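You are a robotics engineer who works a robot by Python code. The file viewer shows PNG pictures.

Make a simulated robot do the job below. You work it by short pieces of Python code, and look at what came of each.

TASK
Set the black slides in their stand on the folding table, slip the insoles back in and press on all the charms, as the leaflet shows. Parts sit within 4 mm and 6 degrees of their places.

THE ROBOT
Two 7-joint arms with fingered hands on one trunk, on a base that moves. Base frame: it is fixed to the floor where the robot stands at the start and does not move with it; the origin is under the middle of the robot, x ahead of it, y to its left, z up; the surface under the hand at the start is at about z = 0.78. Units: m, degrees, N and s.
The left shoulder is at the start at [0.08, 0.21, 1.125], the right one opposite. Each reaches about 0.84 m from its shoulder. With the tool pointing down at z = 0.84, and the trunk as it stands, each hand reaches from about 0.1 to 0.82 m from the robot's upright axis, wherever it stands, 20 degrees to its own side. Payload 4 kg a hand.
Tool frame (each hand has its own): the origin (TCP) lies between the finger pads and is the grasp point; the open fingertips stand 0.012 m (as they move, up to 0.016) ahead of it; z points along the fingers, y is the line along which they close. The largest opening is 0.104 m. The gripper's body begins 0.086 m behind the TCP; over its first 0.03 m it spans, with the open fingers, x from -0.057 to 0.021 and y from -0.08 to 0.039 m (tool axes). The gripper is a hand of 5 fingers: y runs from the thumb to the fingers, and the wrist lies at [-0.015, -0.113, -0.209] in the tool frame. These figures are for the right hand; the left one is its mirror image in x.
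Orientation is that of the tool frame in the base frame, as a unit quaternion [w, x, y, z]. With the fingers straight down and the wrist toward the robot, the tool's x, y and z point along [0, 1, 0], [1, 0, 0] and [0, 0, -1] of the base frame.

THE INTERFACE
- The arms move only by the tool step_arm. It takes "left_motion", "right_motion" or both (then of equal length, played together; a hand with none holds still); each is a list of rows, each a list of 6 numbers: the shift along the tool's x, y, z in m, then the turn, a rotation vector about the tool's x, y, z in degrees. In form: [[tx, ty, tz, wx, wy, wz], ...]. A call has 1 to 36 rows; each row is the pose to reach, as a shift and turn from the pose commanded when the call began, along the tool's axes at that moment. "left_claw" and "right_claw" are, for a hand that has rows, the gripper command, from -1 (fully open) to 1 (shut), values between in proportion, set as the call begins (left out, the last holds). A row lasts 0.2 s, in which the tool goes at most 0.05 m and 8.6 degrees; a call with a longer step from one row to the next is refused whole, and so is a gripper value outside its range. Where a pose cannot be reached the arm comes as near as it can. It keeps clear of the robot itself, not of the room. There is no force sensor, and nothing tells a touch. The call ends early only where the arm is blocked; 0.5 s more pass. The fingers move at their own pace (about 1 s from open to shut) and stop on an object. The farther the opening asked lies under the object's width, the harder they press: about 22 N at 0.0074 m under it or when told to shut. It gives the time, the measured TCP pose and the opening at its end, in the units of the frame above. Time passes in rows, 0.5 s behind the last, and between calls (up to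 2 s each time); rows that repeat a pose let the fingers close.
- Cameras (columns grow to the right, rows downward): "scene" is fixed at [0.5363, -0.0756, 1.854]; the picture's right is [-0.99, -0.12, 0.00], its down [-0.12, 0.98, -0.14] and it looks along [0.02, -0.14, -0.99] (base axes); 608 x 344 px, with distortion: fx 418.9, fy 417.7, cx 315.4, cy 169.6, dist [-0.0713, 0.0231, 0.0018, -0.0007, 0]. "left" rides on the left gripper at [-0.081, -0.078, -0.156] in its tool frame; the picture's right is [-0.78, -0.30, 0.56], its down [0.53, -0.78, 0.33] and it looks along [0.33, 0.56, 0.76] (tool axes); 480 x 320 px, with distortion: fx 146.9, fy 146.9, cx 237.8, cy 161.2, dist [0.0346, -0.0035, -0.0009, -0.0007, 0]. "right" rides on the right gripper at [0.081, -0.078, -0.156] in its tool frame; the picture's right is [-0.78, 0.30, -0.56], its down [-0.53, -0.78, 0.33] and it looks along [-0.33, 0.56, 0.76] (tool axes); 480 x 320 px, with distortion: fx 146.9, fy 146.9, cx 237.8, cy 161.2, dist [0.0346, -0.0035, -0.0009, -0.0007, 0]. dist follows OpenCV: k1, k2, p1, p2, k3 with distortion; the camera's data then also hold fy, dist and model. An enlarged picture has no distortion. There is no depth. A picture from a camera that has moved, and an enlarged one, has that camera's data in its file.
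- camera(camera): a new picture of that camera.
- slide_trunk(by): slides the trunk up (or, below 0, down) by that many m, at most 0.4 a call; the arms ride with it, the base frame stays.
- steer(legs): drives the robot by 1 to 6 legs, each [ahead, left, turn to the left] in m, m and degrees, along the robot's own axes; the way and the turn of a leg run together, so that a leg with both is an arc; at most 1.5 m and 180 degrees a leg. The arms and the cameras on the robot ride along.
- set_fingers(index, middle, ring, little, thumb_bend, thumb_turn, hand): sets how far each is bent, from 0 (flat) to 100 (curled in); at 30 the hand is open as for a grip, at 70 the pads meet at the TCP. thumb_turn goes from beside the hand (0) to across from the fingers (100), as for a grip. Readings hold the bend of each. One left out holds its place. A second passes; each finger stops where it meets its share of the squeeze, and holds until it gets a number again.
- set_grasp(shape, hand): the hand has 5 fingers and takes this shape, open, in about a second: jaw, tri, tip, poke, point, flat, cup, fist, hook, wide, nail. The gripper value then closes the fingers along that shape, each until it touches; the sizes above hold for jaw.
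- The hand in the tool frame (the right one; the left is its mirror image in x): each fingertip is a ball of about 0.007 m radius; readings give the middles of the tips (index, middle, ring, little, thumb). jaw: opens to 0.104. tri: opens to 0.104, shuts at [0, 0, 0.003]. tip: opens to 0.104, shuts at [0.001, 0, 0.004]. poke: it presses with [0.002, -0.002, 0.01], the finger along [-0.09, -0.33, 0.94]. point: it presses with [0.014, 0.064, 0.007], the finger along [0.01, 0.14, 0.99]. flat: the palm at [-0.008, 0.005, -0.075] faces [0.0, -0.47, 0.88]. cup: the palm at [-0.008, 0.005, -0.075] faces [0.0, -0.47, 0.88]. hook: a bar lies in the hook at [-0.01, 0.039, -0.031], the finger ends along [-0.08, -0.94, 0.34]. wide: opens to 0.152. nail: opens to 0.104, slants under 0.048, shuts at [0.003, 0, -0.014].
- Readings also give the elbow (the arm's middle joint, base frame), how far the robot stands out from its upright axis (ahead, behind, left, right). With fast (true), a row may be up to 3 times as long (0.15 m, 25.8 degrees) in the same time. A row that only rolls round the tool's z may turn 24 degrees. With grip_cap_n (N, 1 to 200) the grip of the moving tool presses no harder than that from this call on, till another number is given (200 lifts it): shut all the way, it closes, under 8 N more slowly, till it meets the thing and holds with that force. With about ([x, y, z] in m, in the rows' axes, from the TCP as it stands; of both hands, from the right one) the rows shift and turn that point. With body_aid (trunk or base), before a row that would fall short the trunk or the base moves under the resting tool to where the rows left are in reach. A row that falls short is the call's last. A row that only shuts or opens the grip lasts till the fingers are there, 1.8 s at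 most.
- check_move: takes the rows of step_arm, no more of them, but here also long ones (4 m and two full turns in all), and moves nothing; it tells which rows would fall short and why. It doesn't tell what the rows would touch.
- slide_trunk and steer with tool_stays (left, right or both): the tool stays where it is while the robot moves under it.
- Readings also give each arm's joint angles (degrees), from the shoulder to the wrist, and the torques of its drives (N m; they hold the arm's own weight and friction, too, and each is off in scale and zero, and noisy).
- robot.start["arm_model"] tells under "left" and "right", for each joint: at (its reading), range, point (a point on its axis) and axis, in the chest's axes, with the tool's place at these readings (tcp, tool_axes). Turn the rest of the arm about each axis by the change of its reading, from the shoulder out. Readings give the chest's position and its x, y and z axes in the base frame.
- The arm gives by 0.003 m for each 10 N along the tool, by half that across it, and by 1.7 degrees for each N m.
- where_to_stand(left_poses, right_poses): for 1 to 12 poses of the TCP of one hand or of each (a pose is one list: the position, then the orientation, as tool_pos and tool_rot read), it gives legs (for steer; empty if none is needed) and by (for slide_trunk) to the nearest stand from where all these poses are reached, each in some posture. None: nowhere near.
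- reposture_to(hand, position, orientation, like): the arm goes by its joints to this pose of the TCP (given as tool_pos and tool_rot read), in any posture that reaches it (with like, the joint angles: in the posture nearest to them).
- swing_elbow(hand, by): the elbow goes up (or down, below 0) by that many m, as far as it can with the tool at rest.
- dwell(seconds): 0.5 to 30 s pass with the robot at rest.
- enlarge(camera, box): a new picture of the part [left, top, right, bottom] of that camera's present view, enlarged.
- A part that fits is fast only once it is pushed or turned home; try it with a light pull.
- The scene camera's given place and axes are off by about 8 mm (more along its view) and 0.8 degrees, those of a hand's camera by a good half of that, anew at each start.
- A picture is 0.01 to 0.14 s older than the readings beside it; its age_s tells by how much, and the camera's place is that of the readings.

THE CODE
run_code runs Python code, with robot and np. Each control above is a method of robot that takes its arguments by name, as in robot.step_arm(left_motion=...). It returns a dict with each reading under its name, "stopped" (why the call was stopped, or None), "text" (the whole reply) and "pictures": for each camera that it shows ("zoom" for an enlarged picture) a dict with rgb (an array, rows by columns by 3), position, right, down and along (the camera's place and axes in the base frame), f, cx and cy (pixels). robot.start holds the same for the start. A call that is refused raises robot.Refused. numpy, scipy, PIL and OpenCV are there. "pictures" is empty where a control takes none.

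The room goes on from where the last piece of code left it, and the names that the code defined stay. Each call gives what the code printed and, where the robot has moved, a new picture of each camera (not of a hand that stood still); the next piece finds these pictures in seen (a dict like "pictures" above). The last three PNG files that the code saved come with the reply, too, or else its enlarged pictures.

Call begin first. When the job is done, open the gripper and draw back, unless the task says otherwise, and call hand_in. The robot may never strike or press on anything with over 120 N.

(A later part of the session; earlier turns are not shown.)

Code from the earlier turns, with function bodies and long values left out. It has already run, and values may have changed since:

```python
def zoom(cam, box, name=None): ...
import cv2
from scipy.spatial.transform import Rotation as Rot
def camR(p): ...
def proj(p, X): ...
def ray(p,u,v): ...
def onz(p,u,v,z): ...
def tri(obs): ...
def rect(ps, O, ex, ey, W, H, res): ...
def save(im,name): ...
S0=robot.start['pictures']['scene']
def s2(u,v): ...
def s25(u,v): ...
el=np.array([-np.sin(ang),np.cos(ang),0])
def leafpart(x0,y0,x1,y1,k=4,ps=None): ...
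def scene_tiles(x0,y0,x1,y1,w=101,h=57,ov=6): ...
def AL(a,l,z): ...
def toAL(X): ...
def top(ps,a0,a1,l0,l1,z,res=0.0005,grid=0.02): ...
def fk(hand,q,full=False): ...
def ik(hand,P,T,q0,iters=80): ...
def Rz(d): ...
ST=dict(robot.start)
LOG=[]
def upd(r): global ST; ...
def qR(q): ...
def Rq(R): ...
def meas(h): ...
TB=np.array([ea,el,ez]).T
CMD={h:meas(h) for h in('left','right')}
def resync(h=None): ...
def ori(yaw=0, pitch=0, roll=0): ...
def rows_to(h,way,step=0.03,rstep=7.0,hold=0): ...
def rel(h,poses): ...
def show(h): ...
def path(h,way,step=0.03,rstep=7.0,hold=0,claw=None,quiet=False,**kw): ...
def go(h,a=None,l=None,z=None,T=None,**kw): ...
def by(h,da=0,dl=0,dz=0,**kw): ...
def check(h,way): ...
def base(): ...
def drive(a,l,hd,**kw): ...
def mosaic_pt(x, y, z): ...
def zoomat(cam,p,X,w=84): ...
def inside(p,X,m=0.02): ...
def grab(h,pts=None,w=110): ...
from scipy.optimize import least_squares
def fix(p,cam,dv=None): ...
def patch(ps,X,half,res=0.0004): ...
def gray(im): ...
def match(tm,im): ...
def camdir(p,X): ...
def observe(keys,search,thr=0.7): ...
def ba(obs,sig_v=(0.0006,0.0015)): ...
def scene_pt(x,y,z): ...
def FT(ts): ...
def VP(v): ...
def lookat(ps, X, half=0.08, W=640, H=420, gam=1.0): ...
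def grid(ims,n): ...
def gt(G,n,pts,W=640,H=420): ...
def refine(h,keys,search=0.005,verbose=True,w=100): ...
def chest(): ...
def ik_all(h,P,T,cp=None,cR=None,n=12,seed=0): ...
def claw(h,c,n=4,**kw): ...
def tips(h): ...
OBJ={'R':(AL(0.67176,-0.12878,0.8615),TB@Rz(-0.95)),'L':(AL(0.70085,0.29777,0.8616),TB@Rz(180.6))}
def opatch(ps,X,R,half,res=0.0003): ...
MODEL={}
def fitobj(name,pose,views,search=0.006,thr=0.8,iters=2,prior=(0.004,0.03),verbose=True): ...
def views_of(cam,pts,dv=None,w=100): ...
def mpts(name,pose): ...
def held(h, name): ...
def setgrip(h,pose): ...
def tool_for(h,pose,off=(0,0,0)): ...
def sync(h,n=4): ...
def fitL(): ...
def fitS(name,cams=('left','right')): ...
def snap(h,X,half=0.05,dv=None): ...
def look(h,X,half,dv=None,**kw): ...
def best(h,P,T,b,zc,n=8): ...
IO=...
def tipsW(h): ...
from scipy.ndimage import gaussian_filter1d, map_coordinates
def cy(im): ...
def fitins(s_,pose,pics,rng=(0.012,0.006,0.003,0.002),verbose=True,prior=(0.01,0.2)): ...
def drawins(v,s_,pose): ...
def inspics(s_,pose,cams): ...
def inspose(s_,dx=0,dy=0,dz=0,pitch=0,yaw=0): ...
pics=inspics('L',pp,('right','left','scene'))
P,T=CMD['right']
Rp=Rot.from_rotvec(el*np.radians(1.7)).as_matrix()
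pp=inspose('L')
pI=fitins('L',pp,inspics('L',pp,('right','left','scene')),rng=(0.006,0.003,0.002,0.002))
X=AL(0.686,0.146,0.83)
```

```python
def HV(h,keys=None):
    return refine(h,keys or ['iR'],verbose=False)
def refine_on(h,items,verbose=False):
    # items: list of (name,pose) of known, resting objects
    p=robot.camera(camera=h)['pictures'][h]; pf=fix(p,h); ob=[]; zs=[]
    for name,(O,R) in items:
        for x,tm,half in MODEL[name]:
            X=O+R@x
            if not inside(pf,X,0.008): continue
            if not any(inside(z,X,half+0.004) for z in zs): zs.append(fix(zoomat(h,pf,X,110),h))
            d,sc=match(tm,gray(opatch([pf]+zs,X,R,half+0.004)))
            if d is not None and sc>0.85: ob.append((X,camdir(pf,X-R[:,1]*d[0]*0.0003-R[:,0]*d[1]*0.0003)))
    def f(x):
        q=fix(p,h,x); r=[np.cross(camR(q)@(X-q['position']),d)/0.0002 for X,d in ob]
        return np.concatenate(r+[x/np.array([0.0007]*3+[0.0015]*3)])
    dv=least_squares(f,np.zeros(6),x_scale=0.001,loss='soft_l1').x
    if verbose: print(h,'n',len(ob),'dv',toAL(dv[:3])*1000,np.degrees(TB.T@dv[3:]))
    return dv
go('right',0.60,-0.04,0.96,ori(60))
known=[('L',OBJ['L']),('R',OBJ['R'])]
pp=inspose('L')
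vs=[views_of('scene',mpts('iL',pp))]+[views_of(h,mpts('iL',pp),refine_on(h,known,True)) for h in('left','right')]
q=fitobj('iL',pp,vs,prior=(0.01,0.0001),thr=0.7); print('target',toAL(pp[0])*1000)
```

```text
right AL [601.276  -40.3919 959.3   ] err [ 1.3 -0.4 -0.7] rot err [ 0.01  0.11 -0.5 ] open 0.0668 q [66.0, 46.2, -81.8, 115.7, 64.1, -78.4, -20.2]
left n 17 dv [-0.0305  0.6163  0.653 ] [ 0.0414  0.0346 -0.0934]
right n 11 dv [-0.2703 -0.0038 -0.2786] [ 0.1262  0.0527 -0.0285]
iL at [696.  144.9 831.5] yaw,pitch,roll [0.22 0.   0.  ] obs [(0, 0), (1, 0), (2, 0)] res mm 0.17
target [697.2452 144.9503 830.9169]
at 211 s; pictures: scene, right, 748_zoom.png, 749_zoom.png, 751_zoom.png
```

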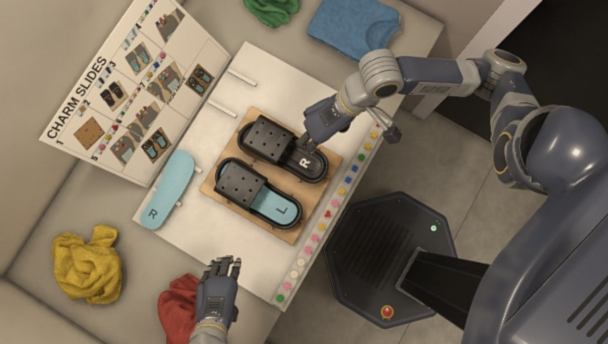

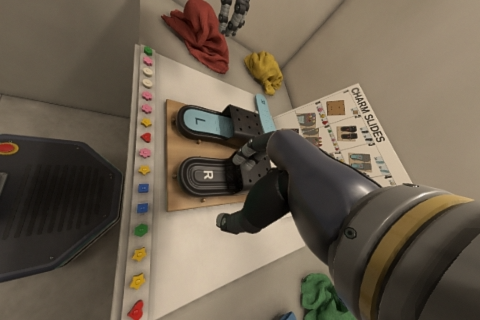

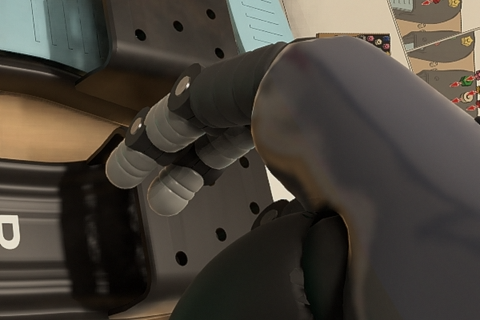

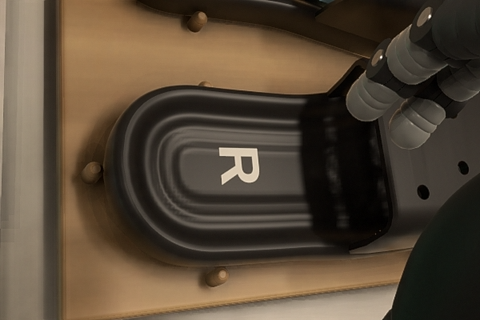

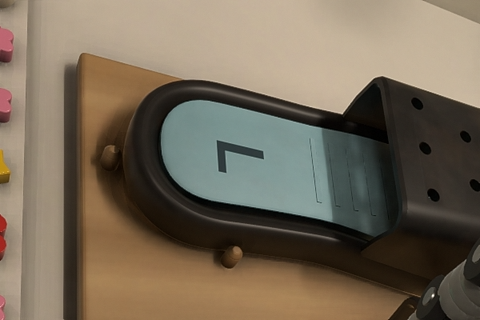

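```python
INSP={'L':q}
go('left',0.54,0.27,0.97,ori(-35)); upd(robot.swing_elbow(hand='left',by=-0.02)); print(toAL(ST['left_elbow']),ST['stands out'])
drive(0.235,0.13,20); print(toAL(ST['left_elbow']),toAL(ST['right_elbow']),ST['stands out']); show('left'); show('right')
way=[(AL(0.75,0.15,0.96),ori(20)),(AL(0.887,0.311,0.93),ori(0)),(AL(0.887,0.311,0.8085),ori(0))]
print(check('right',way))
```

```text
left AL [540.5422 272.3275 971.5   ] err [0.5 2.3 1.5] rot err [-0.02 -0.16  0.08] open 0.0986 q [69.9, 1.8, -54.0, 135.3, 30.9, -107.7, -33.4]
[0.2662 0.3028 0.9496] [0.464, 0.27, 0.307, 0.49]
base (np.float64(0.2311900913427745), np.float64(0.13062048715618696), 19.8)
[0.2216 0.3514 0.9502] [ 0.515  -0.2029  1.0395] [0.464, 0.27, 0.308, 0.49]
left AL [489.7767 417.4187 970.4   ] err [0. 0. 0.] rot err [0. 0. 0.] open 0.0986 q [69.8, 1.7, -54.0, 135.2, 30.9, -107.6, -33.5]
right AL [651.8737 145.9381 958.4   ] err [0. 0. 0.] rot err [0. 0. 0.] open 0.0668 q [65.9, 46.2, -81.8, 115.6, 64.0, -78.4, -20.3]
every row is in reach
right fingertips at the last pose, as now bent (base frame): [[0.98, -0.077, 0.805], [0.972, -0.093, 0.805], [0.922, -0.089, 0.864], [0.917, -0.098, 0.871], [0.9, -0.052, 0.806]]
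at 215 s; pictures: scene, right, left
```

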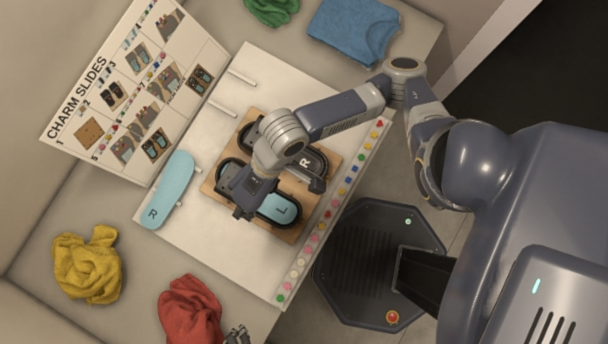

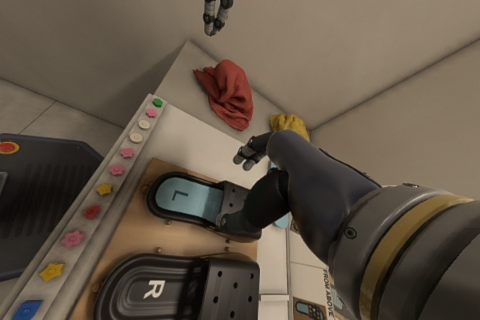

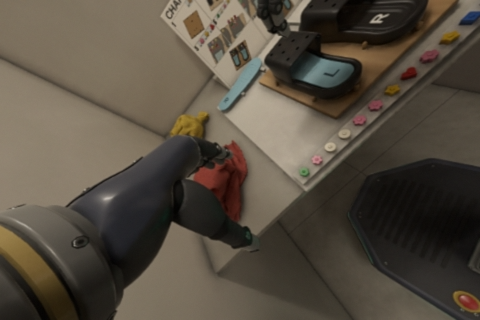

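```python
LOG.clear()
path('right',way[:2],claw=-0.4); go('right',z=0.88); go('right',z=0.84,step=0.02); sync('right',3); print(toAL(ST['right_elbow']))
go('right',0.8875,0.311,0.82,ori(0),step=0.01,claw=-0.32)
go('right',z=0.809,step=0.005,hold=1); print(tipsW('right'))
pI=fitins('R',IO['R'],inspics('R',IO['R'],('right',)),prior=(0.01,0.002)); print(toAL(IO['R'][0])*1000)
P,T=meas('right'); save(grid([look('right',P,0.06,gam=0.7),look('left',P,0.06,gam=0.7)],2),'a.png')
```

```text
right AL [888.2464 309.7806 929.2   ] err [ 1.2 -1.2 -0.8] rot err [0.06 0.1  0.09] open 0.0708 q [1.5, 63.3, -58.5, 50.7, 17.5, -75.9, 62.5]
right AL [888.3699 311.2519 878.9   ] err [ 1.4  0.3 -1.1] rot err [0.16 0.03 0.24] open 0.0708 q [0.1, 60.0, -60.6, 45.4, 15.9, -68.8, 65.2]
right AL [887.5167 311.208  841.8   ] err [0.5 0.2 1.8] rot err [ 0.25 -0.03  0.24] open 0.0708 q [-2.1, 57.8, -60.6, 39.6, 14.2, -63.0, 66.7]
sync right [ 1.0443 -0.2532 -0.0333] [ 0.1587 -0.033   0.1915]
[0.6155 0.0379 1.08  ]
right AL [888.023  312.3005 820.7   ] err [0.5 1.3 0.7] rot err [-0.38 -0.16 -0.33] open 0.0672 q [-4.2, 57.1, -60.6, 35.3, 13.1, -60.1, 68.3]
right AL [889.9329 311.1682 808.8   ] err [ 2.4  0.2 -0.2] rot err [-0.54 -0.19 -0.42] open 0.0672 q [-5.4, 56.9, -60.4, 32.5, 12.8, -58.0, 68.7]
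[[932.1047 319.0223 805.1678]
 [931.7813 302.2222 805.025 ]
 [882.764  286.9391 864.1069]
 [880.8624 276.1116 870.4028]
 [848.0411 310.948  805.5609]]
insole R at [892.1 240.  808.7] ypr [-89.56  -0.01  -0.04] n 110 med 0.13 heel [891.1 360.  808.7] toe [892.8 143.1 808.7]
[892.2265 240.7469 808.3   ]
at 222 s; pictures: scene, right, a.png
```

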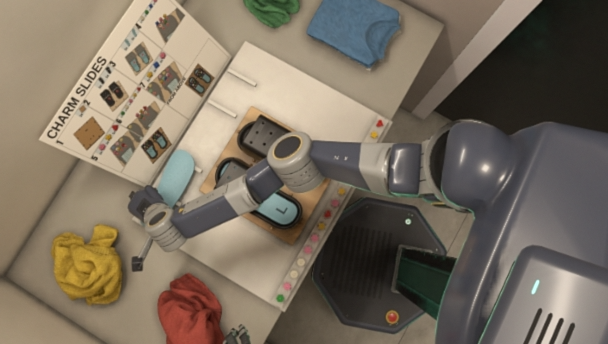

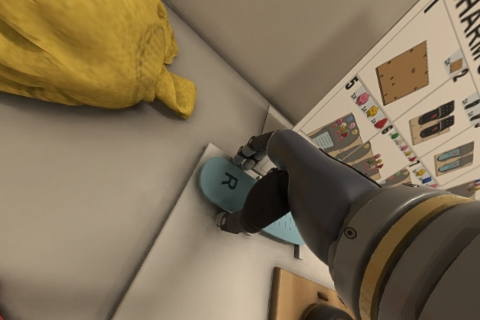

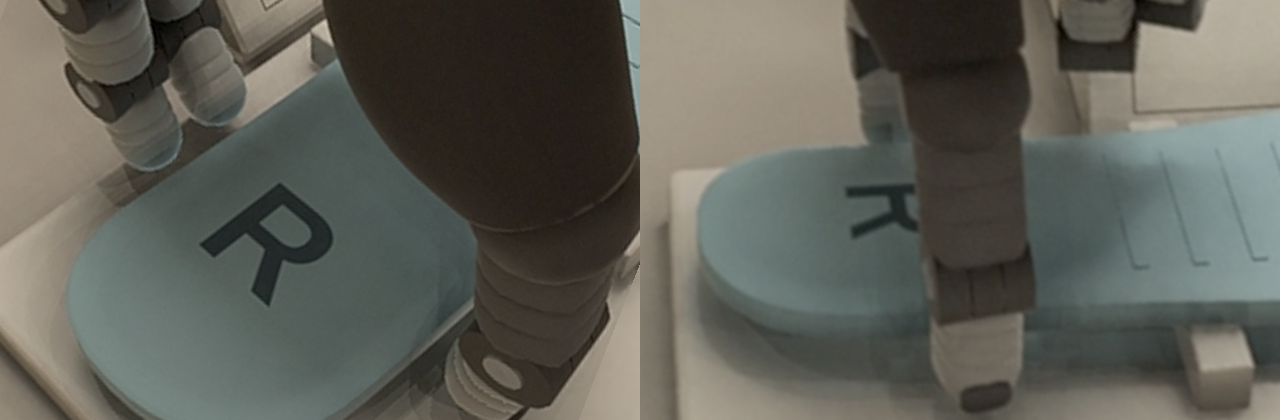

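```python
by('right',da=-0.001,dz=0.0002,step=0.002)
claw('right',1,n=4,grip_cap_n=13); print(ST['right_opening'],ST['right_bend']); print(tipsW('right'))
setgrip('right',IO['R'])
by('right',dz=0.025,step=0.005,hold=1)
pp=held('right','iR'); pI=fitins('R',pp,inspics('R',pp,('right','left','scene'))); setgrip('right',pI)
P,T=meas('right'); X=P-el*0.06
save(grid([look('right',P,0.06,gam=0.7),look('left',X,0.14,gam=0.7)],2),'a.png')
```

```text
right AL [886.48   311.0844 809.8   ] err [-0.   0.1  0.6] rot err [-0.28 -0.22 -0.33] open 0.0672 q [-5.2, 56.6, -60.5, 33.2, 12.6, -58.3, 68.9]
0.0543 [49.0, 49.0, 100.0, 100.0, 50.0, 100.0]
[[920.5459 319.5939 806.5895]
 [921.528  303.3839 806.174 ]
 [878.6425 286.9303 872.7899]
 [877.9337 275.2636 878.5453]
 [851.7819 311.6057 807.2608]]
right AL [887.2734 312.5198 834.6   ] err [0.8 1.5 0.4] rot err [-0.28 -0.22 -0.42] open 0.0543 q [-3.2, 57.4, -59.9, 38.3, 12.8, -62.7, 67.5]
insole R at [891.7 240.  833.4] ypr [-88.73   0.93   0.85] n 366 med 0.24 heel [889.1 360.  835.4] toe [893.9 143.  831.9]
at 226 s; pictures: scene, right, a.png
```

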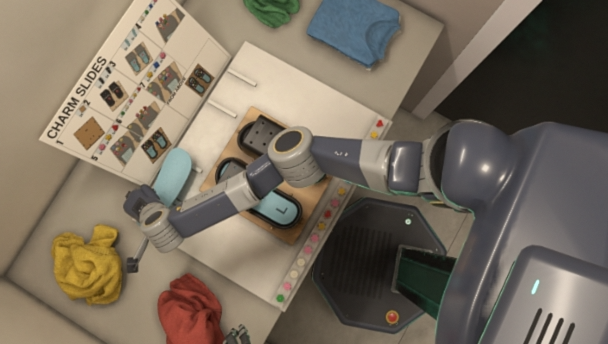

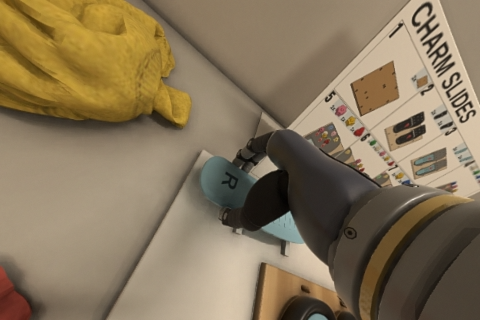

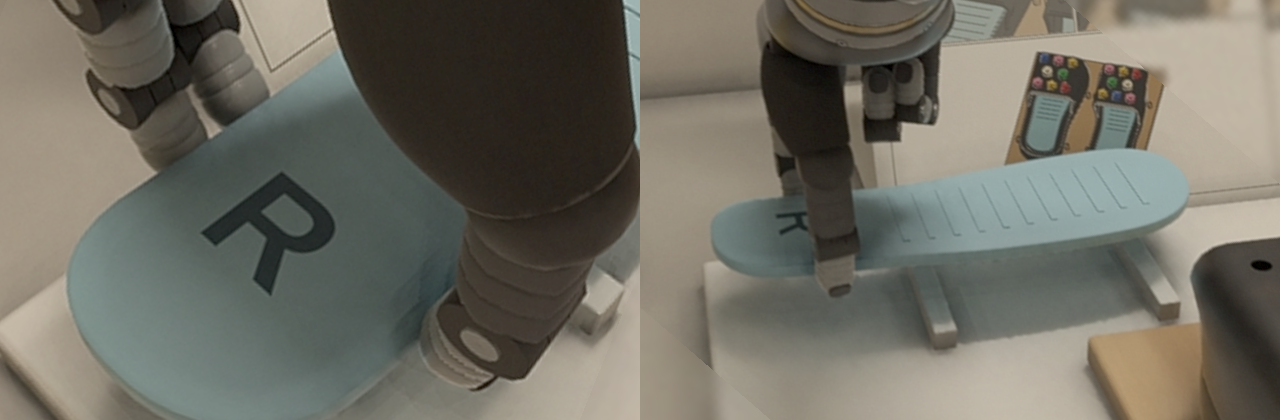

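```python
go('right',0.88,0.311,0.935,step=0.015)
path('right',[(AL(0.68,0.2,0.935),ori(60))],step=0.02,rstep=4.5); print(toAL(ST['right_elbow']))
drive(0.17,0.09,0); LOG.clear(); print(toAL(ST['right_elbow']),toAL(ST['left_elbow'])); show('right'); show('left')
w1=tool_for('right',inspose('R',-0.125,-0.005,0.10,1)); w2=tool_for('right',inspose('R',-0.125,-0.005,0.022,1)); w3=tool_for('right',inspose('R',0,0,0.006,3))
txt=check('right',[w1,w2,w3]); print(txt)
if txt.startswith('every'):
    path('right',[w1],step=0.02,rstep=4.5); print(toAL(ST['right_elbow']))
    go('left',0.60,0.24,0.96,ori(-70)); print(toAL(ST['left_elbow']))
    pp=held('right','iR'); pI=fitins('R',pp,inspics('R',pp,('right','left','scene'))); print(ST['right_opening'])
```

```text
right AL [880.6147 312.7868 935.8   ] err [0.6 1.8 0.8] rot err [-0.28 -0.22 -0.42] open 0.0543 q [1.2, 63.1, -58.5, 52.7, 16.5, -78.1, 63.7]
right AL [679.815  201.0507 935.7   ] err [-0.2  1.1  0.7] rot err [ 0.11 -0.01 -0.6 ] open 0.0536 q [52.6, 42.0, -82.2, 111.6, 40.5, -74.1, 6.8]
[ 0.5345 -0.1612  1.0238]
base (np.float64(0.1737903944747017), np.float64(0.09410371293592809), -0.10000000000000142)
[ 0.3598 -0.2875  1.0249] [0.2382 0.305  0.9466]
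right AL [615.8682   6.2993 936.4   ] err [0. 0. 0.] rot err [0. 0. 0.] open 0.0536 q [52.4, 42.2, -82.0, 111.4, 41.2, -74.1, 6.4]
left AL [510.2629 274.755  969.6   ] err [0. 0. 0.] rot err [0. 0. 0.] open 0.0986 q [69.9, 1.6, -54.0, 135.2, 30.7, -107.6, -33.7]
every row is in reach
right fingertips at the last pose, as now bent (base frame): [[0.585, -0.203, 0.835], [0.602, -0.209, 0.834], [0.603, -0.251, 0.904], [0.614, -0.257, 0.908], [0.565, -0.269, 0.837]]
right AL [499.8628   7.7637 931.6   ] err [-2.   1.4 -0.1] rot err [0.15 0.5  0.34] open 0.0536 q [63.2, 47.5, -91.8, 116.1, 73.9, -78.6, -40.5]
[ 0.3354 -0.3233  1.0503]
left AL [597.6844 240.4707 960.    ] err [-2.3  0.5  0. ] rot err [ 0.02 -0.36  0.06] open 0.0986 q [49.1, 33.4, -52.2, 105.3, 60.5, -97.6, -43.2]
[0.342  0.4277 0.9933]
insole R at [571.3  12.  924.5] ypr [-0.32  3.98 -0.53] n 453 med 0.34 heel [451.6  12.6 932.8] toe [668.1  11.4 917.8]
0.0536
at 238 s; pictures: scene, right, left, 805_zoom.png, 807_zoom.png, 809_zoom.png
```

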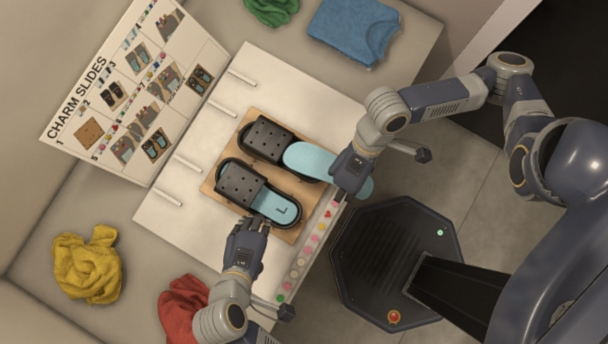

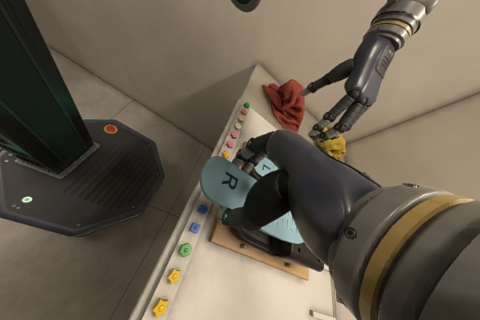

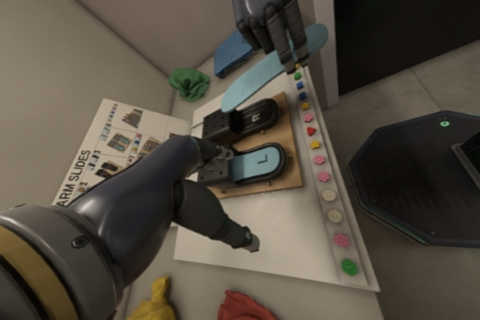

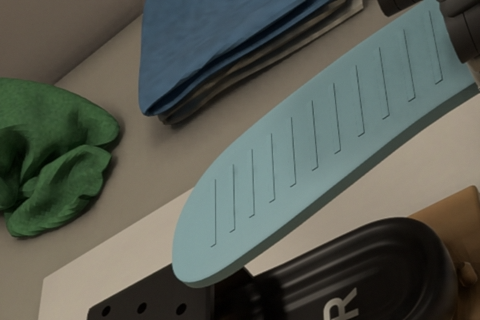

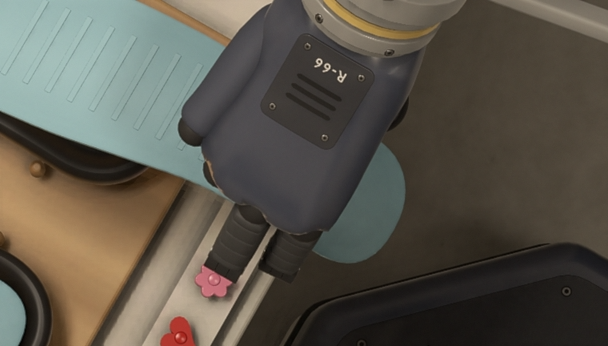

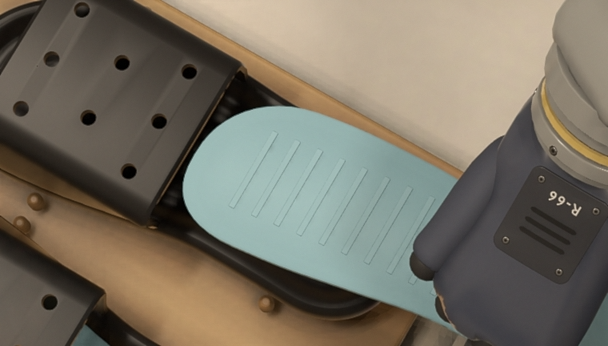

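```python
setgrip('right',pI)
path('right',[tool_for('right',inspose('R',-0.125,-0.005,0.095,1)),tool_for('right',inspose('R',-0.125,-0.005,0.022,1))],step=0.02)
pp=held('right','iR'); pI=fitins('R',pp,inspics('R',pp,('right','left','scene'))); setgrip('right',pI)
path('right',[tool_for('right',inspose('R',-0.122,-0.005,0.021,1)),tool_for('right',inspose('R',-0.06,-0.005,0.02,1)),tool_for('right',inspose('R',-0.025,-0.002,0.018,1)),tool_for('right',inspose('R',-0.004,0.0,0.016,2))],step=0.015)
pp=held('right','iR'); pics=inspics('R',pp,('right','left','scene')); pI=fitins('R',pp,pics); print(ST['right_opening'],tipsW('right'))
print('target',toAL(inspose('R')[0])*1000)
X=AL(0.68,0.016,0.84); save(grid([look('right',AL(0.63,0.016,0.84),0.09,gam=0.6),look('left',X,0.14,gam=0.6),drawins(look('scene',AL(0.75,0.016,0.84),0.1,gam=0.6),'R',pI)],2),'a.png')
```

```text
right AL [501.9522   4.9647 855.7   ] err [-1.3  0.9 -0.6] rot err [0.02 0.29 0.14] open 0.0536 q [73.3, 41.0, -106.5, 109.9, 65.8, -68.8, -52.8]
insole R at [574.8  11.3 852.5] ypr [1.   0.56 1.88] n 402 med 0.24 heel [454.8   9.2 853.6] toe [671.8  12.9 851.5]
right AL [621.7932  10.7293 850.5   ] err [-0.6  0.7 -2.1] rot err [-0.36 -0.2   0.29] open 0.0538 q [44.4, 48.3, -83.9, 84.4, 75.5, -69.1, -57.7]
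insole R at [694.8  16.6 847.7] ypr [0.47 1.15 0.82] n 224 med 0.36 heel [574.8  15.6 850.1] toe [791.8  17.4 845.7]
0.0538 [[614.66    44.0804 845.1815]
 [630.7884  45.1368 844.7107]
 [644.5828   9.1626 917.7424]
 [656.5578   8.3578 921.939 ]
 [622.7227 -24.29   848.7997]]
target [697.8756  16.3914 830.802 ]
at 242 s; pictures: scene, right, a.png
```

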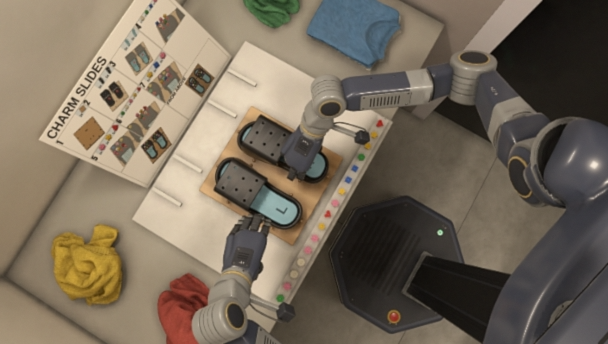

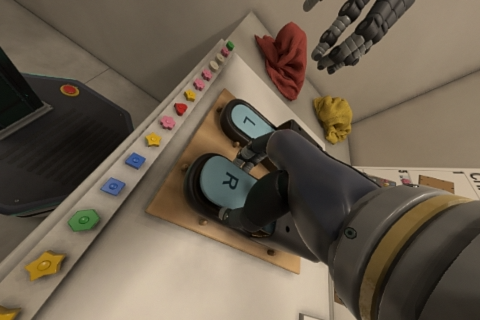

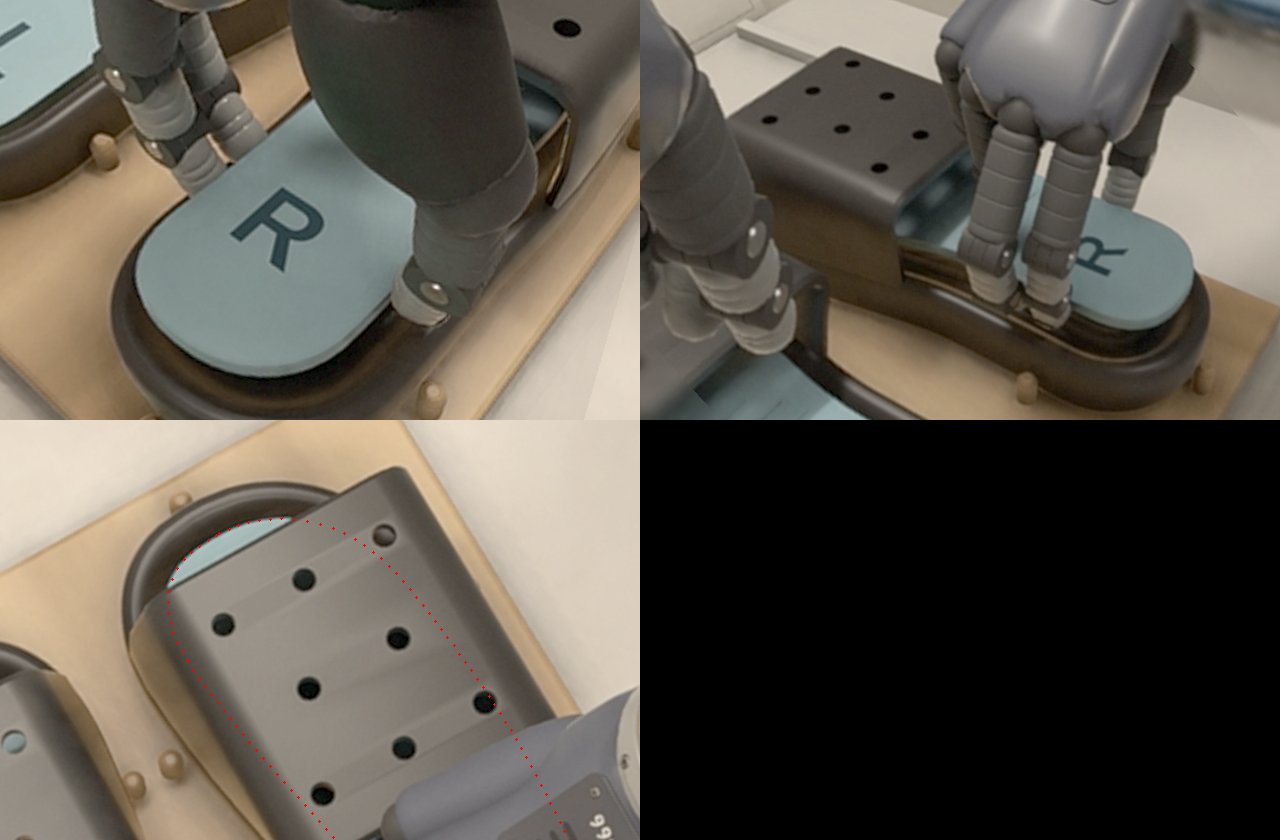

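```python
P,T=CMD['right']; Rp=Rot.from_rotvec(el*np.radians(2.8)).as_matrix()
path('right',[(P+AL(0.0036,-0.0002,-0.001),T),(P+AL(0.0036,-0.0002,-0.0035),Rp@T)],step=0.002,rstep=1,hold=1)
pp=held('right','iR'); pI=fitins('R',pp,inspics('R',pp,('right','left','scene'))); print(tipsW('right'))
ok=np.linalg.norm((toAL(pI[0]-inspose('R')[0]))[:2])<0.002
if ok:
    claw('right',-0.3,n=3); print(ST['right_opening'])
    by('right',dz=0.04,step=0.008)
    go('right',0.60,-0.13,0.95,ori(60))
    OBJ['R']=fitS('R',())
    known=[('L',OBJ['L']),('R',OBJ['R'])]
    pp=inspose('R')
    vs=[views_of('scene',mpts('iR',pp))]+[views_of(h,mpts('iR',pp),refine_on(h,known,True)) for h in('left','right')]
    q=fitobj('iR',pp,vs,prior=(0.01,0.0001),thr=0.7); print('target',toAL(pp[0])*1000)
T3=FT(scene_tiles(170,60,350,260))
save(top(T3,0.53,0.84,-0.07,0.23,0.83,res=0.0004,grid=0.01),'b.png')
```

```text
right AL [626.4503  11.5548 847.8   ] err [ 0.5  1.8 -1.3] rot err [-0.   -0.12  0.23] open 0.0534 q [41.9, 49.1, -82.2, 80.6, 78.2, -70.6, -58.5]
insole R at [697.9  16.5 841.6] ypr [0.34 3.9  1.15] n 210 med 0.35 heel [578.2  15.8 849.8] toe [794.7  17.1 835. ]
[[619.0989  44.9439 843.0478]
 [635.1845  45.9888 841.7741]
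 [652.5848   9.5585 913.8028]
 [664.7543   8.7175 917.388 ]
 [627.2516 -23.4543 845.8438]]
0.066
right AL [624.7437  11.4671 887.7   ] err [-1.2  1.7 -1.4] rot err [ 0.02 -0.23  0.24] open 0.066 q [41.9, 52.1, -79.5, 85.0, 79.4, -74.5, -54.1]
right AL [ 598.6547 -131.1659  948.8   ] err [-1.3 -1.2 -1.2] rot err [-0.11  0.12  0.01] open 0.066 q [75.3, 50.4, -78.9, 104.6, 75.9, -78.9, -39.2]
R at [698.   16.4 875.1] yaw,pitch,roll [ 0.44 -0.25  0.28] obs [(0, 2), (0, 3), (0, 4), (0, 5), (0, 6), (0, 7)] res mm 0.08
left n 10 dv [-0.8765 -0.6602  1.2131] [-0.0575 -0.0355 -0.1035]
right n 12 dv [-0.3131 -0.1398 -0.8831] [ 0.0317  0.0027 -0.0013]
iR at [696.9  16.8 831. ] yaw,pitch,roll [ 0.44  0.   -0.  ] obs [(0, 0), (1, 0), (2, 0)] res mm 0.21
target [697.9612  16.3571 830.3847]
at 249 s; pictures: scene, right, b.png
```

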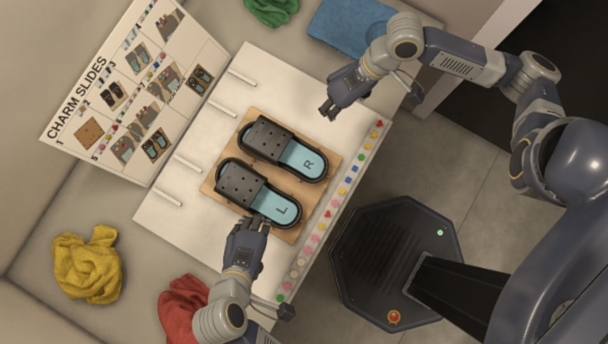

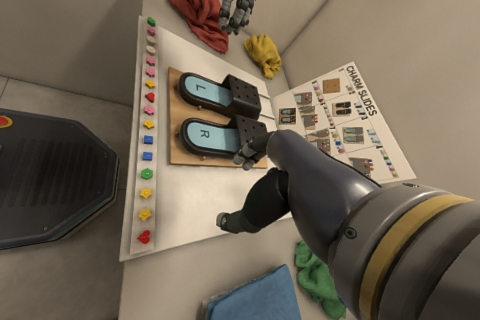

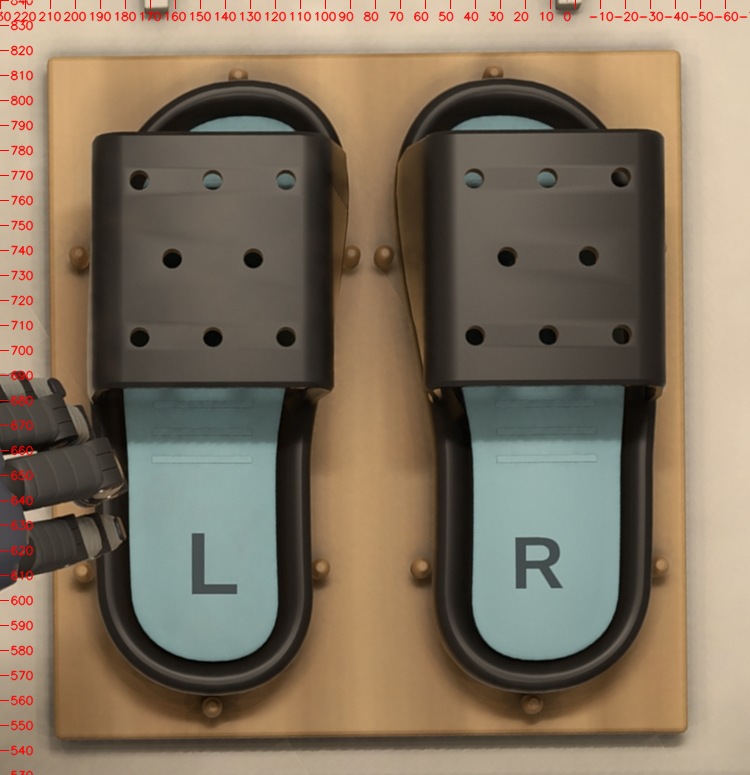

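```python
INSP['R']=q
go('left',0.58,0.33,0.97,ori(-55))
upd(robot.set_grasp(shape='poke',hand='right')); print(tips('right'))
go('right',0.62,0.012,0.93,ori(0)); go('right',z=0.87); sync('right',3)
for l_ in (0.0125,0.149):
    go('right',0.622,l_-0.002,0.87)
    go('right',z=0.846,step=0.008,quiet=True)
    for z_ in (0.842,0.839,0.836):
        go('right',z=z_,step=0.002,hold=1)
    print(tipsW('right')[0],ST['right_bend'])
    v=look('left',AL(0.63,l_,0.85),0.08,gam=0.6)
    go('right',z=0.87,step=0.01,quiet=True)
save(v['rgb'],'a.png')
go('right',z=0.93); go('right',0.60,-0.1,0.95,ori(50)); LOG.clear()
for s_ in 'LR':
    OBJ[s_]=fitS(s_)
known=[('L',OBJ['L']),('R',OBJ['R'])]; dvs={h:refine_on(h,known) for h in('left','right')}
for s_ in 'LR':
    pp=inspose(s_)
    vs=[views_of('scene',mpts('i'+s_,pp))]+[views_of(h,mpts('i'+s_,pp),dvs[h]) for h in('left','right')]
    q=fitobj('i'+s_,pp,vs,prior=(0.01,0.0001),thr=0.7); print('target',toAL(pp[0])*1000)
    fitins(s_,pp,inspics(s_,pp,('right','left','scene')),rng=(0.004,0.003,0.002))
```

```text
left AL [580.6725 329.2507 970.2   ] err [ 0.7 -0.7  0.2] rot err [-0.09 -0.31  0.09] open 0.0986 q [64.2, 29.4, -47.9, 110.4, 59.0, -103.2, -43.4]
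[[ 0.0027 -0.0041  0.0012]
 [-0.0088 -0.0026 -0.0448]
 [-0.0249 -0.0072 -0.0491]
 [-0.0386 -0.0086 -0.0575]
 [ 0.0151  0.0043 -0.0354]]
right AL [618.4398  14.1782 928.2   ] err [-1.6  2.2 -1.8] rot err [ 0.13  0.19 -0.01] open 0.0 q [37.6, 33.6, -79.3, 113.2, 6.5, -92.3, 49.9]
right AL [619.4167  13.1854 868.3   ] err [-0.6  1.2 -1.7] rot err [0.13 0.19 0.24] open 0.0 q [46.4, 27.0, -89.4, 107.0, 0.1, -81.0, 49.2]
sync right [-1.163   0.7326 -1.5667] [0.1109 0.1351 0.0818]
right AL [621.518   13.1177 870.7   ] err [-0.5  2.6  0.7] rot err [0.14 0.12 0.16] open 0.0 q [46.1, 27.5, -88.5, 106.8, 0.8, -81.0, 48.9]
right AL [621.9527  10.3625 842.7   ] err [-0.  -0.1  0.7] rot err [0.08 0.02 0.16] open 0.0 q [49.7, 25.8, -92.9, 103.3, -1.4, -75.8, 49.6]
right AL [622.148   10.6655 842.3   ] err [0.1 0.2 3.3] rot err [ 0.21 -0.2   0.16] open 0.0 q [49.7, 25.6, -93.0, 103.1, -1.7, -75.5, 49.7]
right AL [622.2397  10.7054 842.3   ] err [0.2 0.2 6.3] rot err [ 0.31 -0.67  0.  ] open 0.0 q [50.2, 25.5, -93.3, 103.1, -1.8, -75.0, 49.6]
[621.5686  12.6266 838.7057] [71.0, 93.0, 95.0, 96.0, 100.0, 100.0]
right AL [621.2036 147.7595 870.2   ] err [-0.8  0.8  0.2] rot err [-0.08 -0.01  0.  ] open 0.0 q [3.9, 37.1, -71.9, 90.5, 1.0, -88.3, 68.7]
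right AL [622.95   147.7556 843.2   ] err [1.  0.8 1.2] rot err [0.08 0.02 0.16] open 0.0 q [4.9, 35.3, -74.1, 87.1, -0.6, -83.8, 70.1]
right AL [623.3448 147.6001 842.9   ] err [1.3 0.6 3.9] rot err [ 0.05 -0.23  0.  ] open 0.0 q [4.9, 35.2, -74.1, 86.9, -0.8, -83.5, 70.2]
right AL [623.4285 146.6551 843.2   ] err [ 1.4 -0.3  7.2] rot err [ 0.08 -0.39  0.  ] open 0.0 q [5.1, 35.1, -74.1, 86.9, -1.2, -83.1, 70.2]
[622.434  148.9588 840.9013] [71.0, 93.0, 95.0, 96.0, 100.0, 100.0]
right AL [622.4556 146.8863 930.2   ] err [ 0.5 -0.1  0.2] rot err [-0.08 -0.01  0.  ] open 0.0 q [1.4, 43.1, -67.2, 95.8, 6.1, -97.4, 66.9]
right AL [ 600.1332 -100.2088  951.5   ] err [ 0.1 -0.2  1.5] rot err [ 0.02  0.11 -0.1 ] open 0.0 q [72.7, 44.7, -78.3, 110.7, 63.5, -78.9, -23.9]
L at [696.3 144.7 876.9] yaw,pitch,roll [ 0.05  0.07 -0.04] obs [(0, 0), (0, 3), (0, 4), (0, 5), (0, 6), (0, 7), (1, 0), (1, 1), (1, 2), (1, 3), (1, 4), (1, 5), (1, 6), (1, 7), (2, 0), (2, 1), (2, 2), (2, 3), (2, 4), (2, 5), (2, 6), (2, 7)] res mm 1.01
R at [697.3  16.7 876.9] yaw,pitch,roll [ 0.47  0.15 -0.1 ] obs [(0, 2), (0, 3), (0, 4), (0, 5), (0, 6), (0, 7), (1, 0), (1, 1), (1, 2), (1, 3), (1, 4), (1, 5), (1, 6), (1, 7), (2, 0), (2, 1), (2, 2), (2, 3), (2, 4), (2, 5), (2, 6), (2, 7)] res mm 1.16
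iL at [695.7 144.4 833. ] yaw,pitch,roll [0.05 0.   0.  ] obs [(0, 0), (1, 0), (2, 0)] res mm 0.32
target [696.3198 144.6781 832.156 ]
insole L at [694.5 143.7 834.1] ypr [ 0.64 -0.06  0.69] n 335 med 0.29 heel [574.5 142.4 834. ] toe [791.4 144.8 834.2]
iR at [696.5  17.1 832.9] yaw,pitch,roll [ 0.47  0.   -0.  ] obs [(0, 0), (1, 0), (2, 0)] res mm 0.31
target [697.2731  16.6648 832.168 ]
insole R at [696.   16.2 835.9] ypr [ 0.62 -0.76  2.55] n 374 med 0.21 heel [576.   14.9 834.3] toe [793.   17.3 837.2]
at 271 s; pictures: scene, right, left, a.png
```

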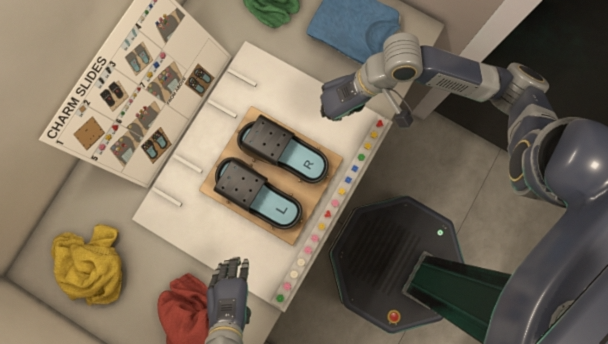

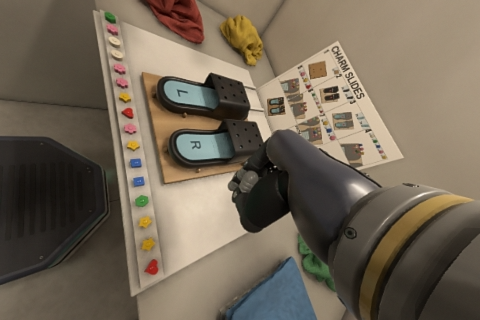

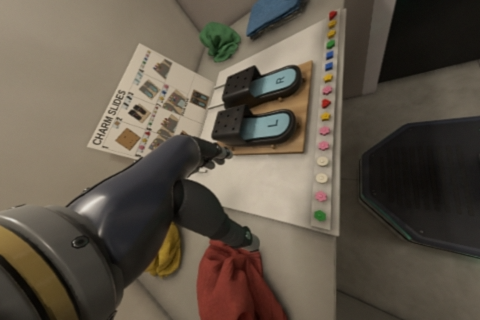

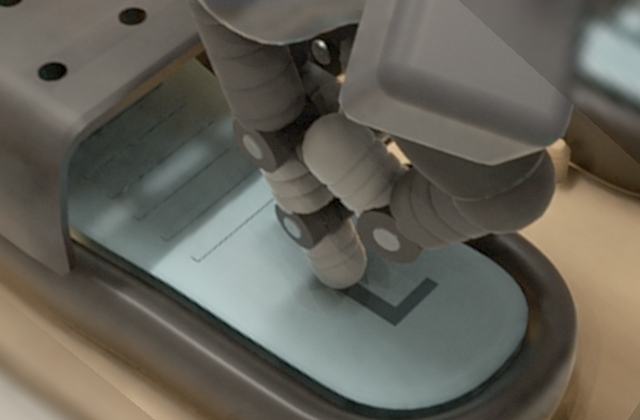

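```python
TR=FT([zoomat('scene',fix(S0,'scene'),AL(0.508,l,0.81),101) for l in (0.30,0.165,0.03,-0.1,-0.17)])
KIND=['hex','flower','circle','circle','flower','flower','star','heart','flower','star','square','square','hex','star','star','heart']
ZC=0.8106
RK=[AL(0.5057+0.0051*i/15,0.3345-0.034*i,ZC) for i in range(16)]
ims=[]
for X in RK:
    im=patch(TR,X,0.014,0.0001).copy(); cv2.drawMarker(im,(140,140),(0,255,255),0,14); cv2.circle(im,(140,140),95,(0,255,255),1); ims.append(im)
save(grid(ims,4),'a.png')
```

```text
at 271 s; pictures: a.png
```

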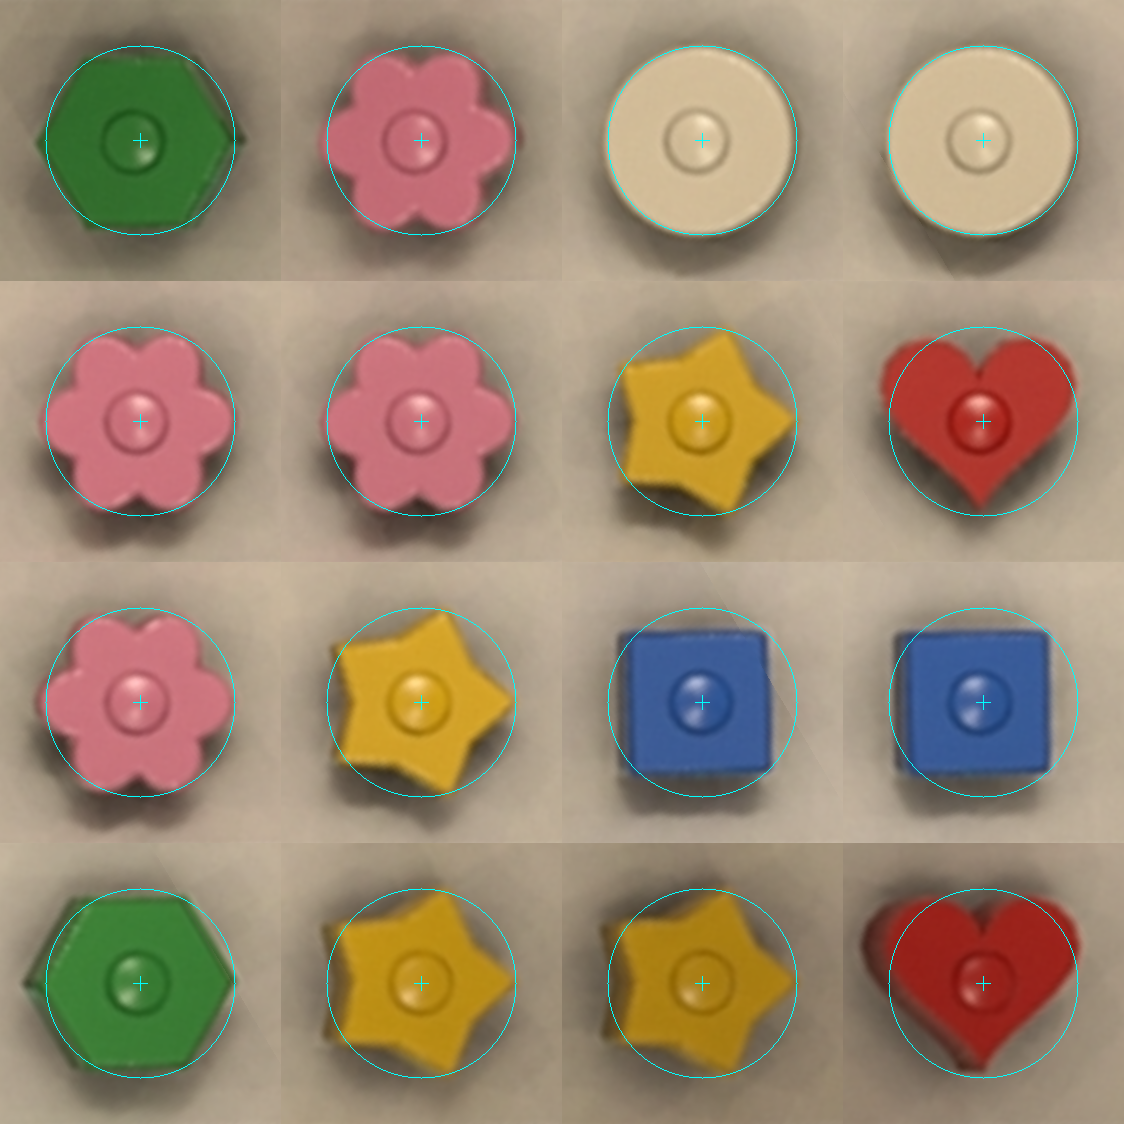

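```python
RK=[AL(0.5057+0.0051*i/15,0.3351-0.03404*i,ZC) for i in range(16)]
def contour_of(i,fn):
    im=patch(TR,RK[i],0.014,0.0001).astype(float); m=fn(im).astype(np.uint8)
    cs,_=cv2.findContours(m,cv2.RETR_EXTERNAL,cv2.CHAIN_APPROX_NONE); c=max(cs,key=cv2.contourArea)[:,0,:].astype(float)
    p=np.c_[(140-c[:,1]),(140-c[:,0])]*0.0001; p=gaussian_filter1d(p,2.5,axis=0,mode='wrap'); return p@Rz(0.57)[:2,:2]
def resample(p,n=90):
    if np.cross(p,np.roll(p,-1,0)).sum()<0: p=p[::-1]
    q=np.vstack([p,p[:1]]); s=np.r_[0,np.cumsum(np.linalg.norm(np.diff(q,axis=0),axis=1))]; t=np.arange(n)*s[-1]/n
    return np.c_[np.interp(t,s,q[:,0]),np.interp(t,s,q[:,1])]
def pol(r,d): return np.c_[r*np.cos(np.radians(d)),r*np.sin(np.radians(d))]
def sat(im): return (im.max(-1)-im.min(-1))/(im.max(-1)+10)
SH={'circle':pol(0.0096,np.arange(0,360,4.)),'hex':pol(0.0098,90+60*np.arange(6.)),'square':pol(0.00705*2**.5,45+90*np.arange(4.)),
    'star':pol(np.tile([0.0098,0.0068],5),-90+36*np.arange(10.)),
    'flower':contour_of(5,lambda im:(im[...,0]-im[...,1])/(im[...,0]+10)>0.27),'heart':contour_of(7,lambda im:(im[...,0]-im[...,1])/(im[...,0]+10)>0.42)}
SH={k:resample(v,120) for k,v in SH.items()}
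for k,v in SH.items(): print(k,v.min(0)*1000,v.max(0)*1000)
def flat(name):
    O,R=OBJ[name]; pp=(AL(*toAL(O)[:2],0.8755),TB@Rz(Rot.from_matrix(TB.T@R).as_euler('ZYX',degrees=True)[0]))
    vs=views_of('scene',mpts(name,pp)); ob=[]
    for x,tm,half in MODEL[name][:8]:
        X=pp[0]+pp[1]@x; d,sc=match(tm,gray(opatch(vs,X,pp[1],half+0.003)))
        if d is not None and sc>0.8: ob.append((x[:2],toAL(X-pp[1][:,1]*d[0]*0.0003-pp[1][:,0]*d[1]*0.0003)[:2]))
    A_=np.array([o[0] for o in ob]);B_=np.array([o[1] for o in ob]); a_=A_-A_.mean(0); b_=B_-B_.mean(0)
    th=np.degrees(np.arctan2(np.cross(a_,b_).sum(),(a_*b_).sum())); t=B_.mean(0)-Rz(th)[:2,:2]@A_.mean(0)
    OBJ[name]=(AL(t[0],t[1],0.8755),TB@Rz(th)); print(name,t*1000,round(th,2),len(ob),np.abs(A_@Rz(th)[:2,:2].T+t-B_).max()*1000)
flat('L');flat('R')
upd(robot.set_grasp(shape='fist',hand='left'))
way=[(AL(0.80,0.33,0.93),ori(-50)),(AL(0.80,0.33,0.825),ori(-50))]; print(check('left',way))
path('left',way,step=0.02); print(toAL(ST['left_elbow']),ST['stands out'])
upd(robot.set_grasp(shape='tip',hand='right')); claw('right',0.5,n=3)
a,l,_=toAL(RK[3]); print(check('right',[(AL(a,l,0.92),ori(0)),(AL(a,l,0.812),ori(0))]))
```

```text
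circle [-9.6    -9.5942] [9.6    9.5942]
hex [-8.487 -9.8  ] [8.487 9.8  ]
square [-7.05 -7.05] [7.05 7.05]
star [-9.3204 -9.8   ] [9.3204 7.9284]
flower [-9.283  -9.7994] [8.7642 9.5679]
heart [-8.4562 -9.3773] [8.1509 9.7153]
L [697.1371 144.8056] 0.1 6 0.13818587194654175
R [698.0136  16.4855] 0.39 6 0.10484856016301086
every row is in reach
left fingertips at the last pose, as now bent (base frame): [[0.859, -0.012, 0.879], [0.872, -0.006, 0.877], [0.886, 0.0, 0.885], [0.898, 0.004, 0.888], [0.851, -0.042, 0.845]]
left AL [800.7255 330.5002 825.3   ] err [0.7 0.5 0.3] rot err [ 0.06 -0.1   0.05] open 0.096 q [29.7, 49.8, -41.6, 42.9, 62.7, -64.3, -61.7]
[0.4361 0.4207 1.0454] [0.691, 0.27, 0.397, 0.489]
every row is in reach
right fingertips at the last pose, as now bent (base frame): [[0.577, 0.004, 0.808], [0.551, 0.005, 0.859], [0.542, -0.008, 0.867], [0.536, -0.018, 0.874], [0.539, 0.02, 0.809]]
at 280 s; pictures: scene, right, left, 1000_zoom.png, 1001_zoom.png, 1002_zoom.png
```

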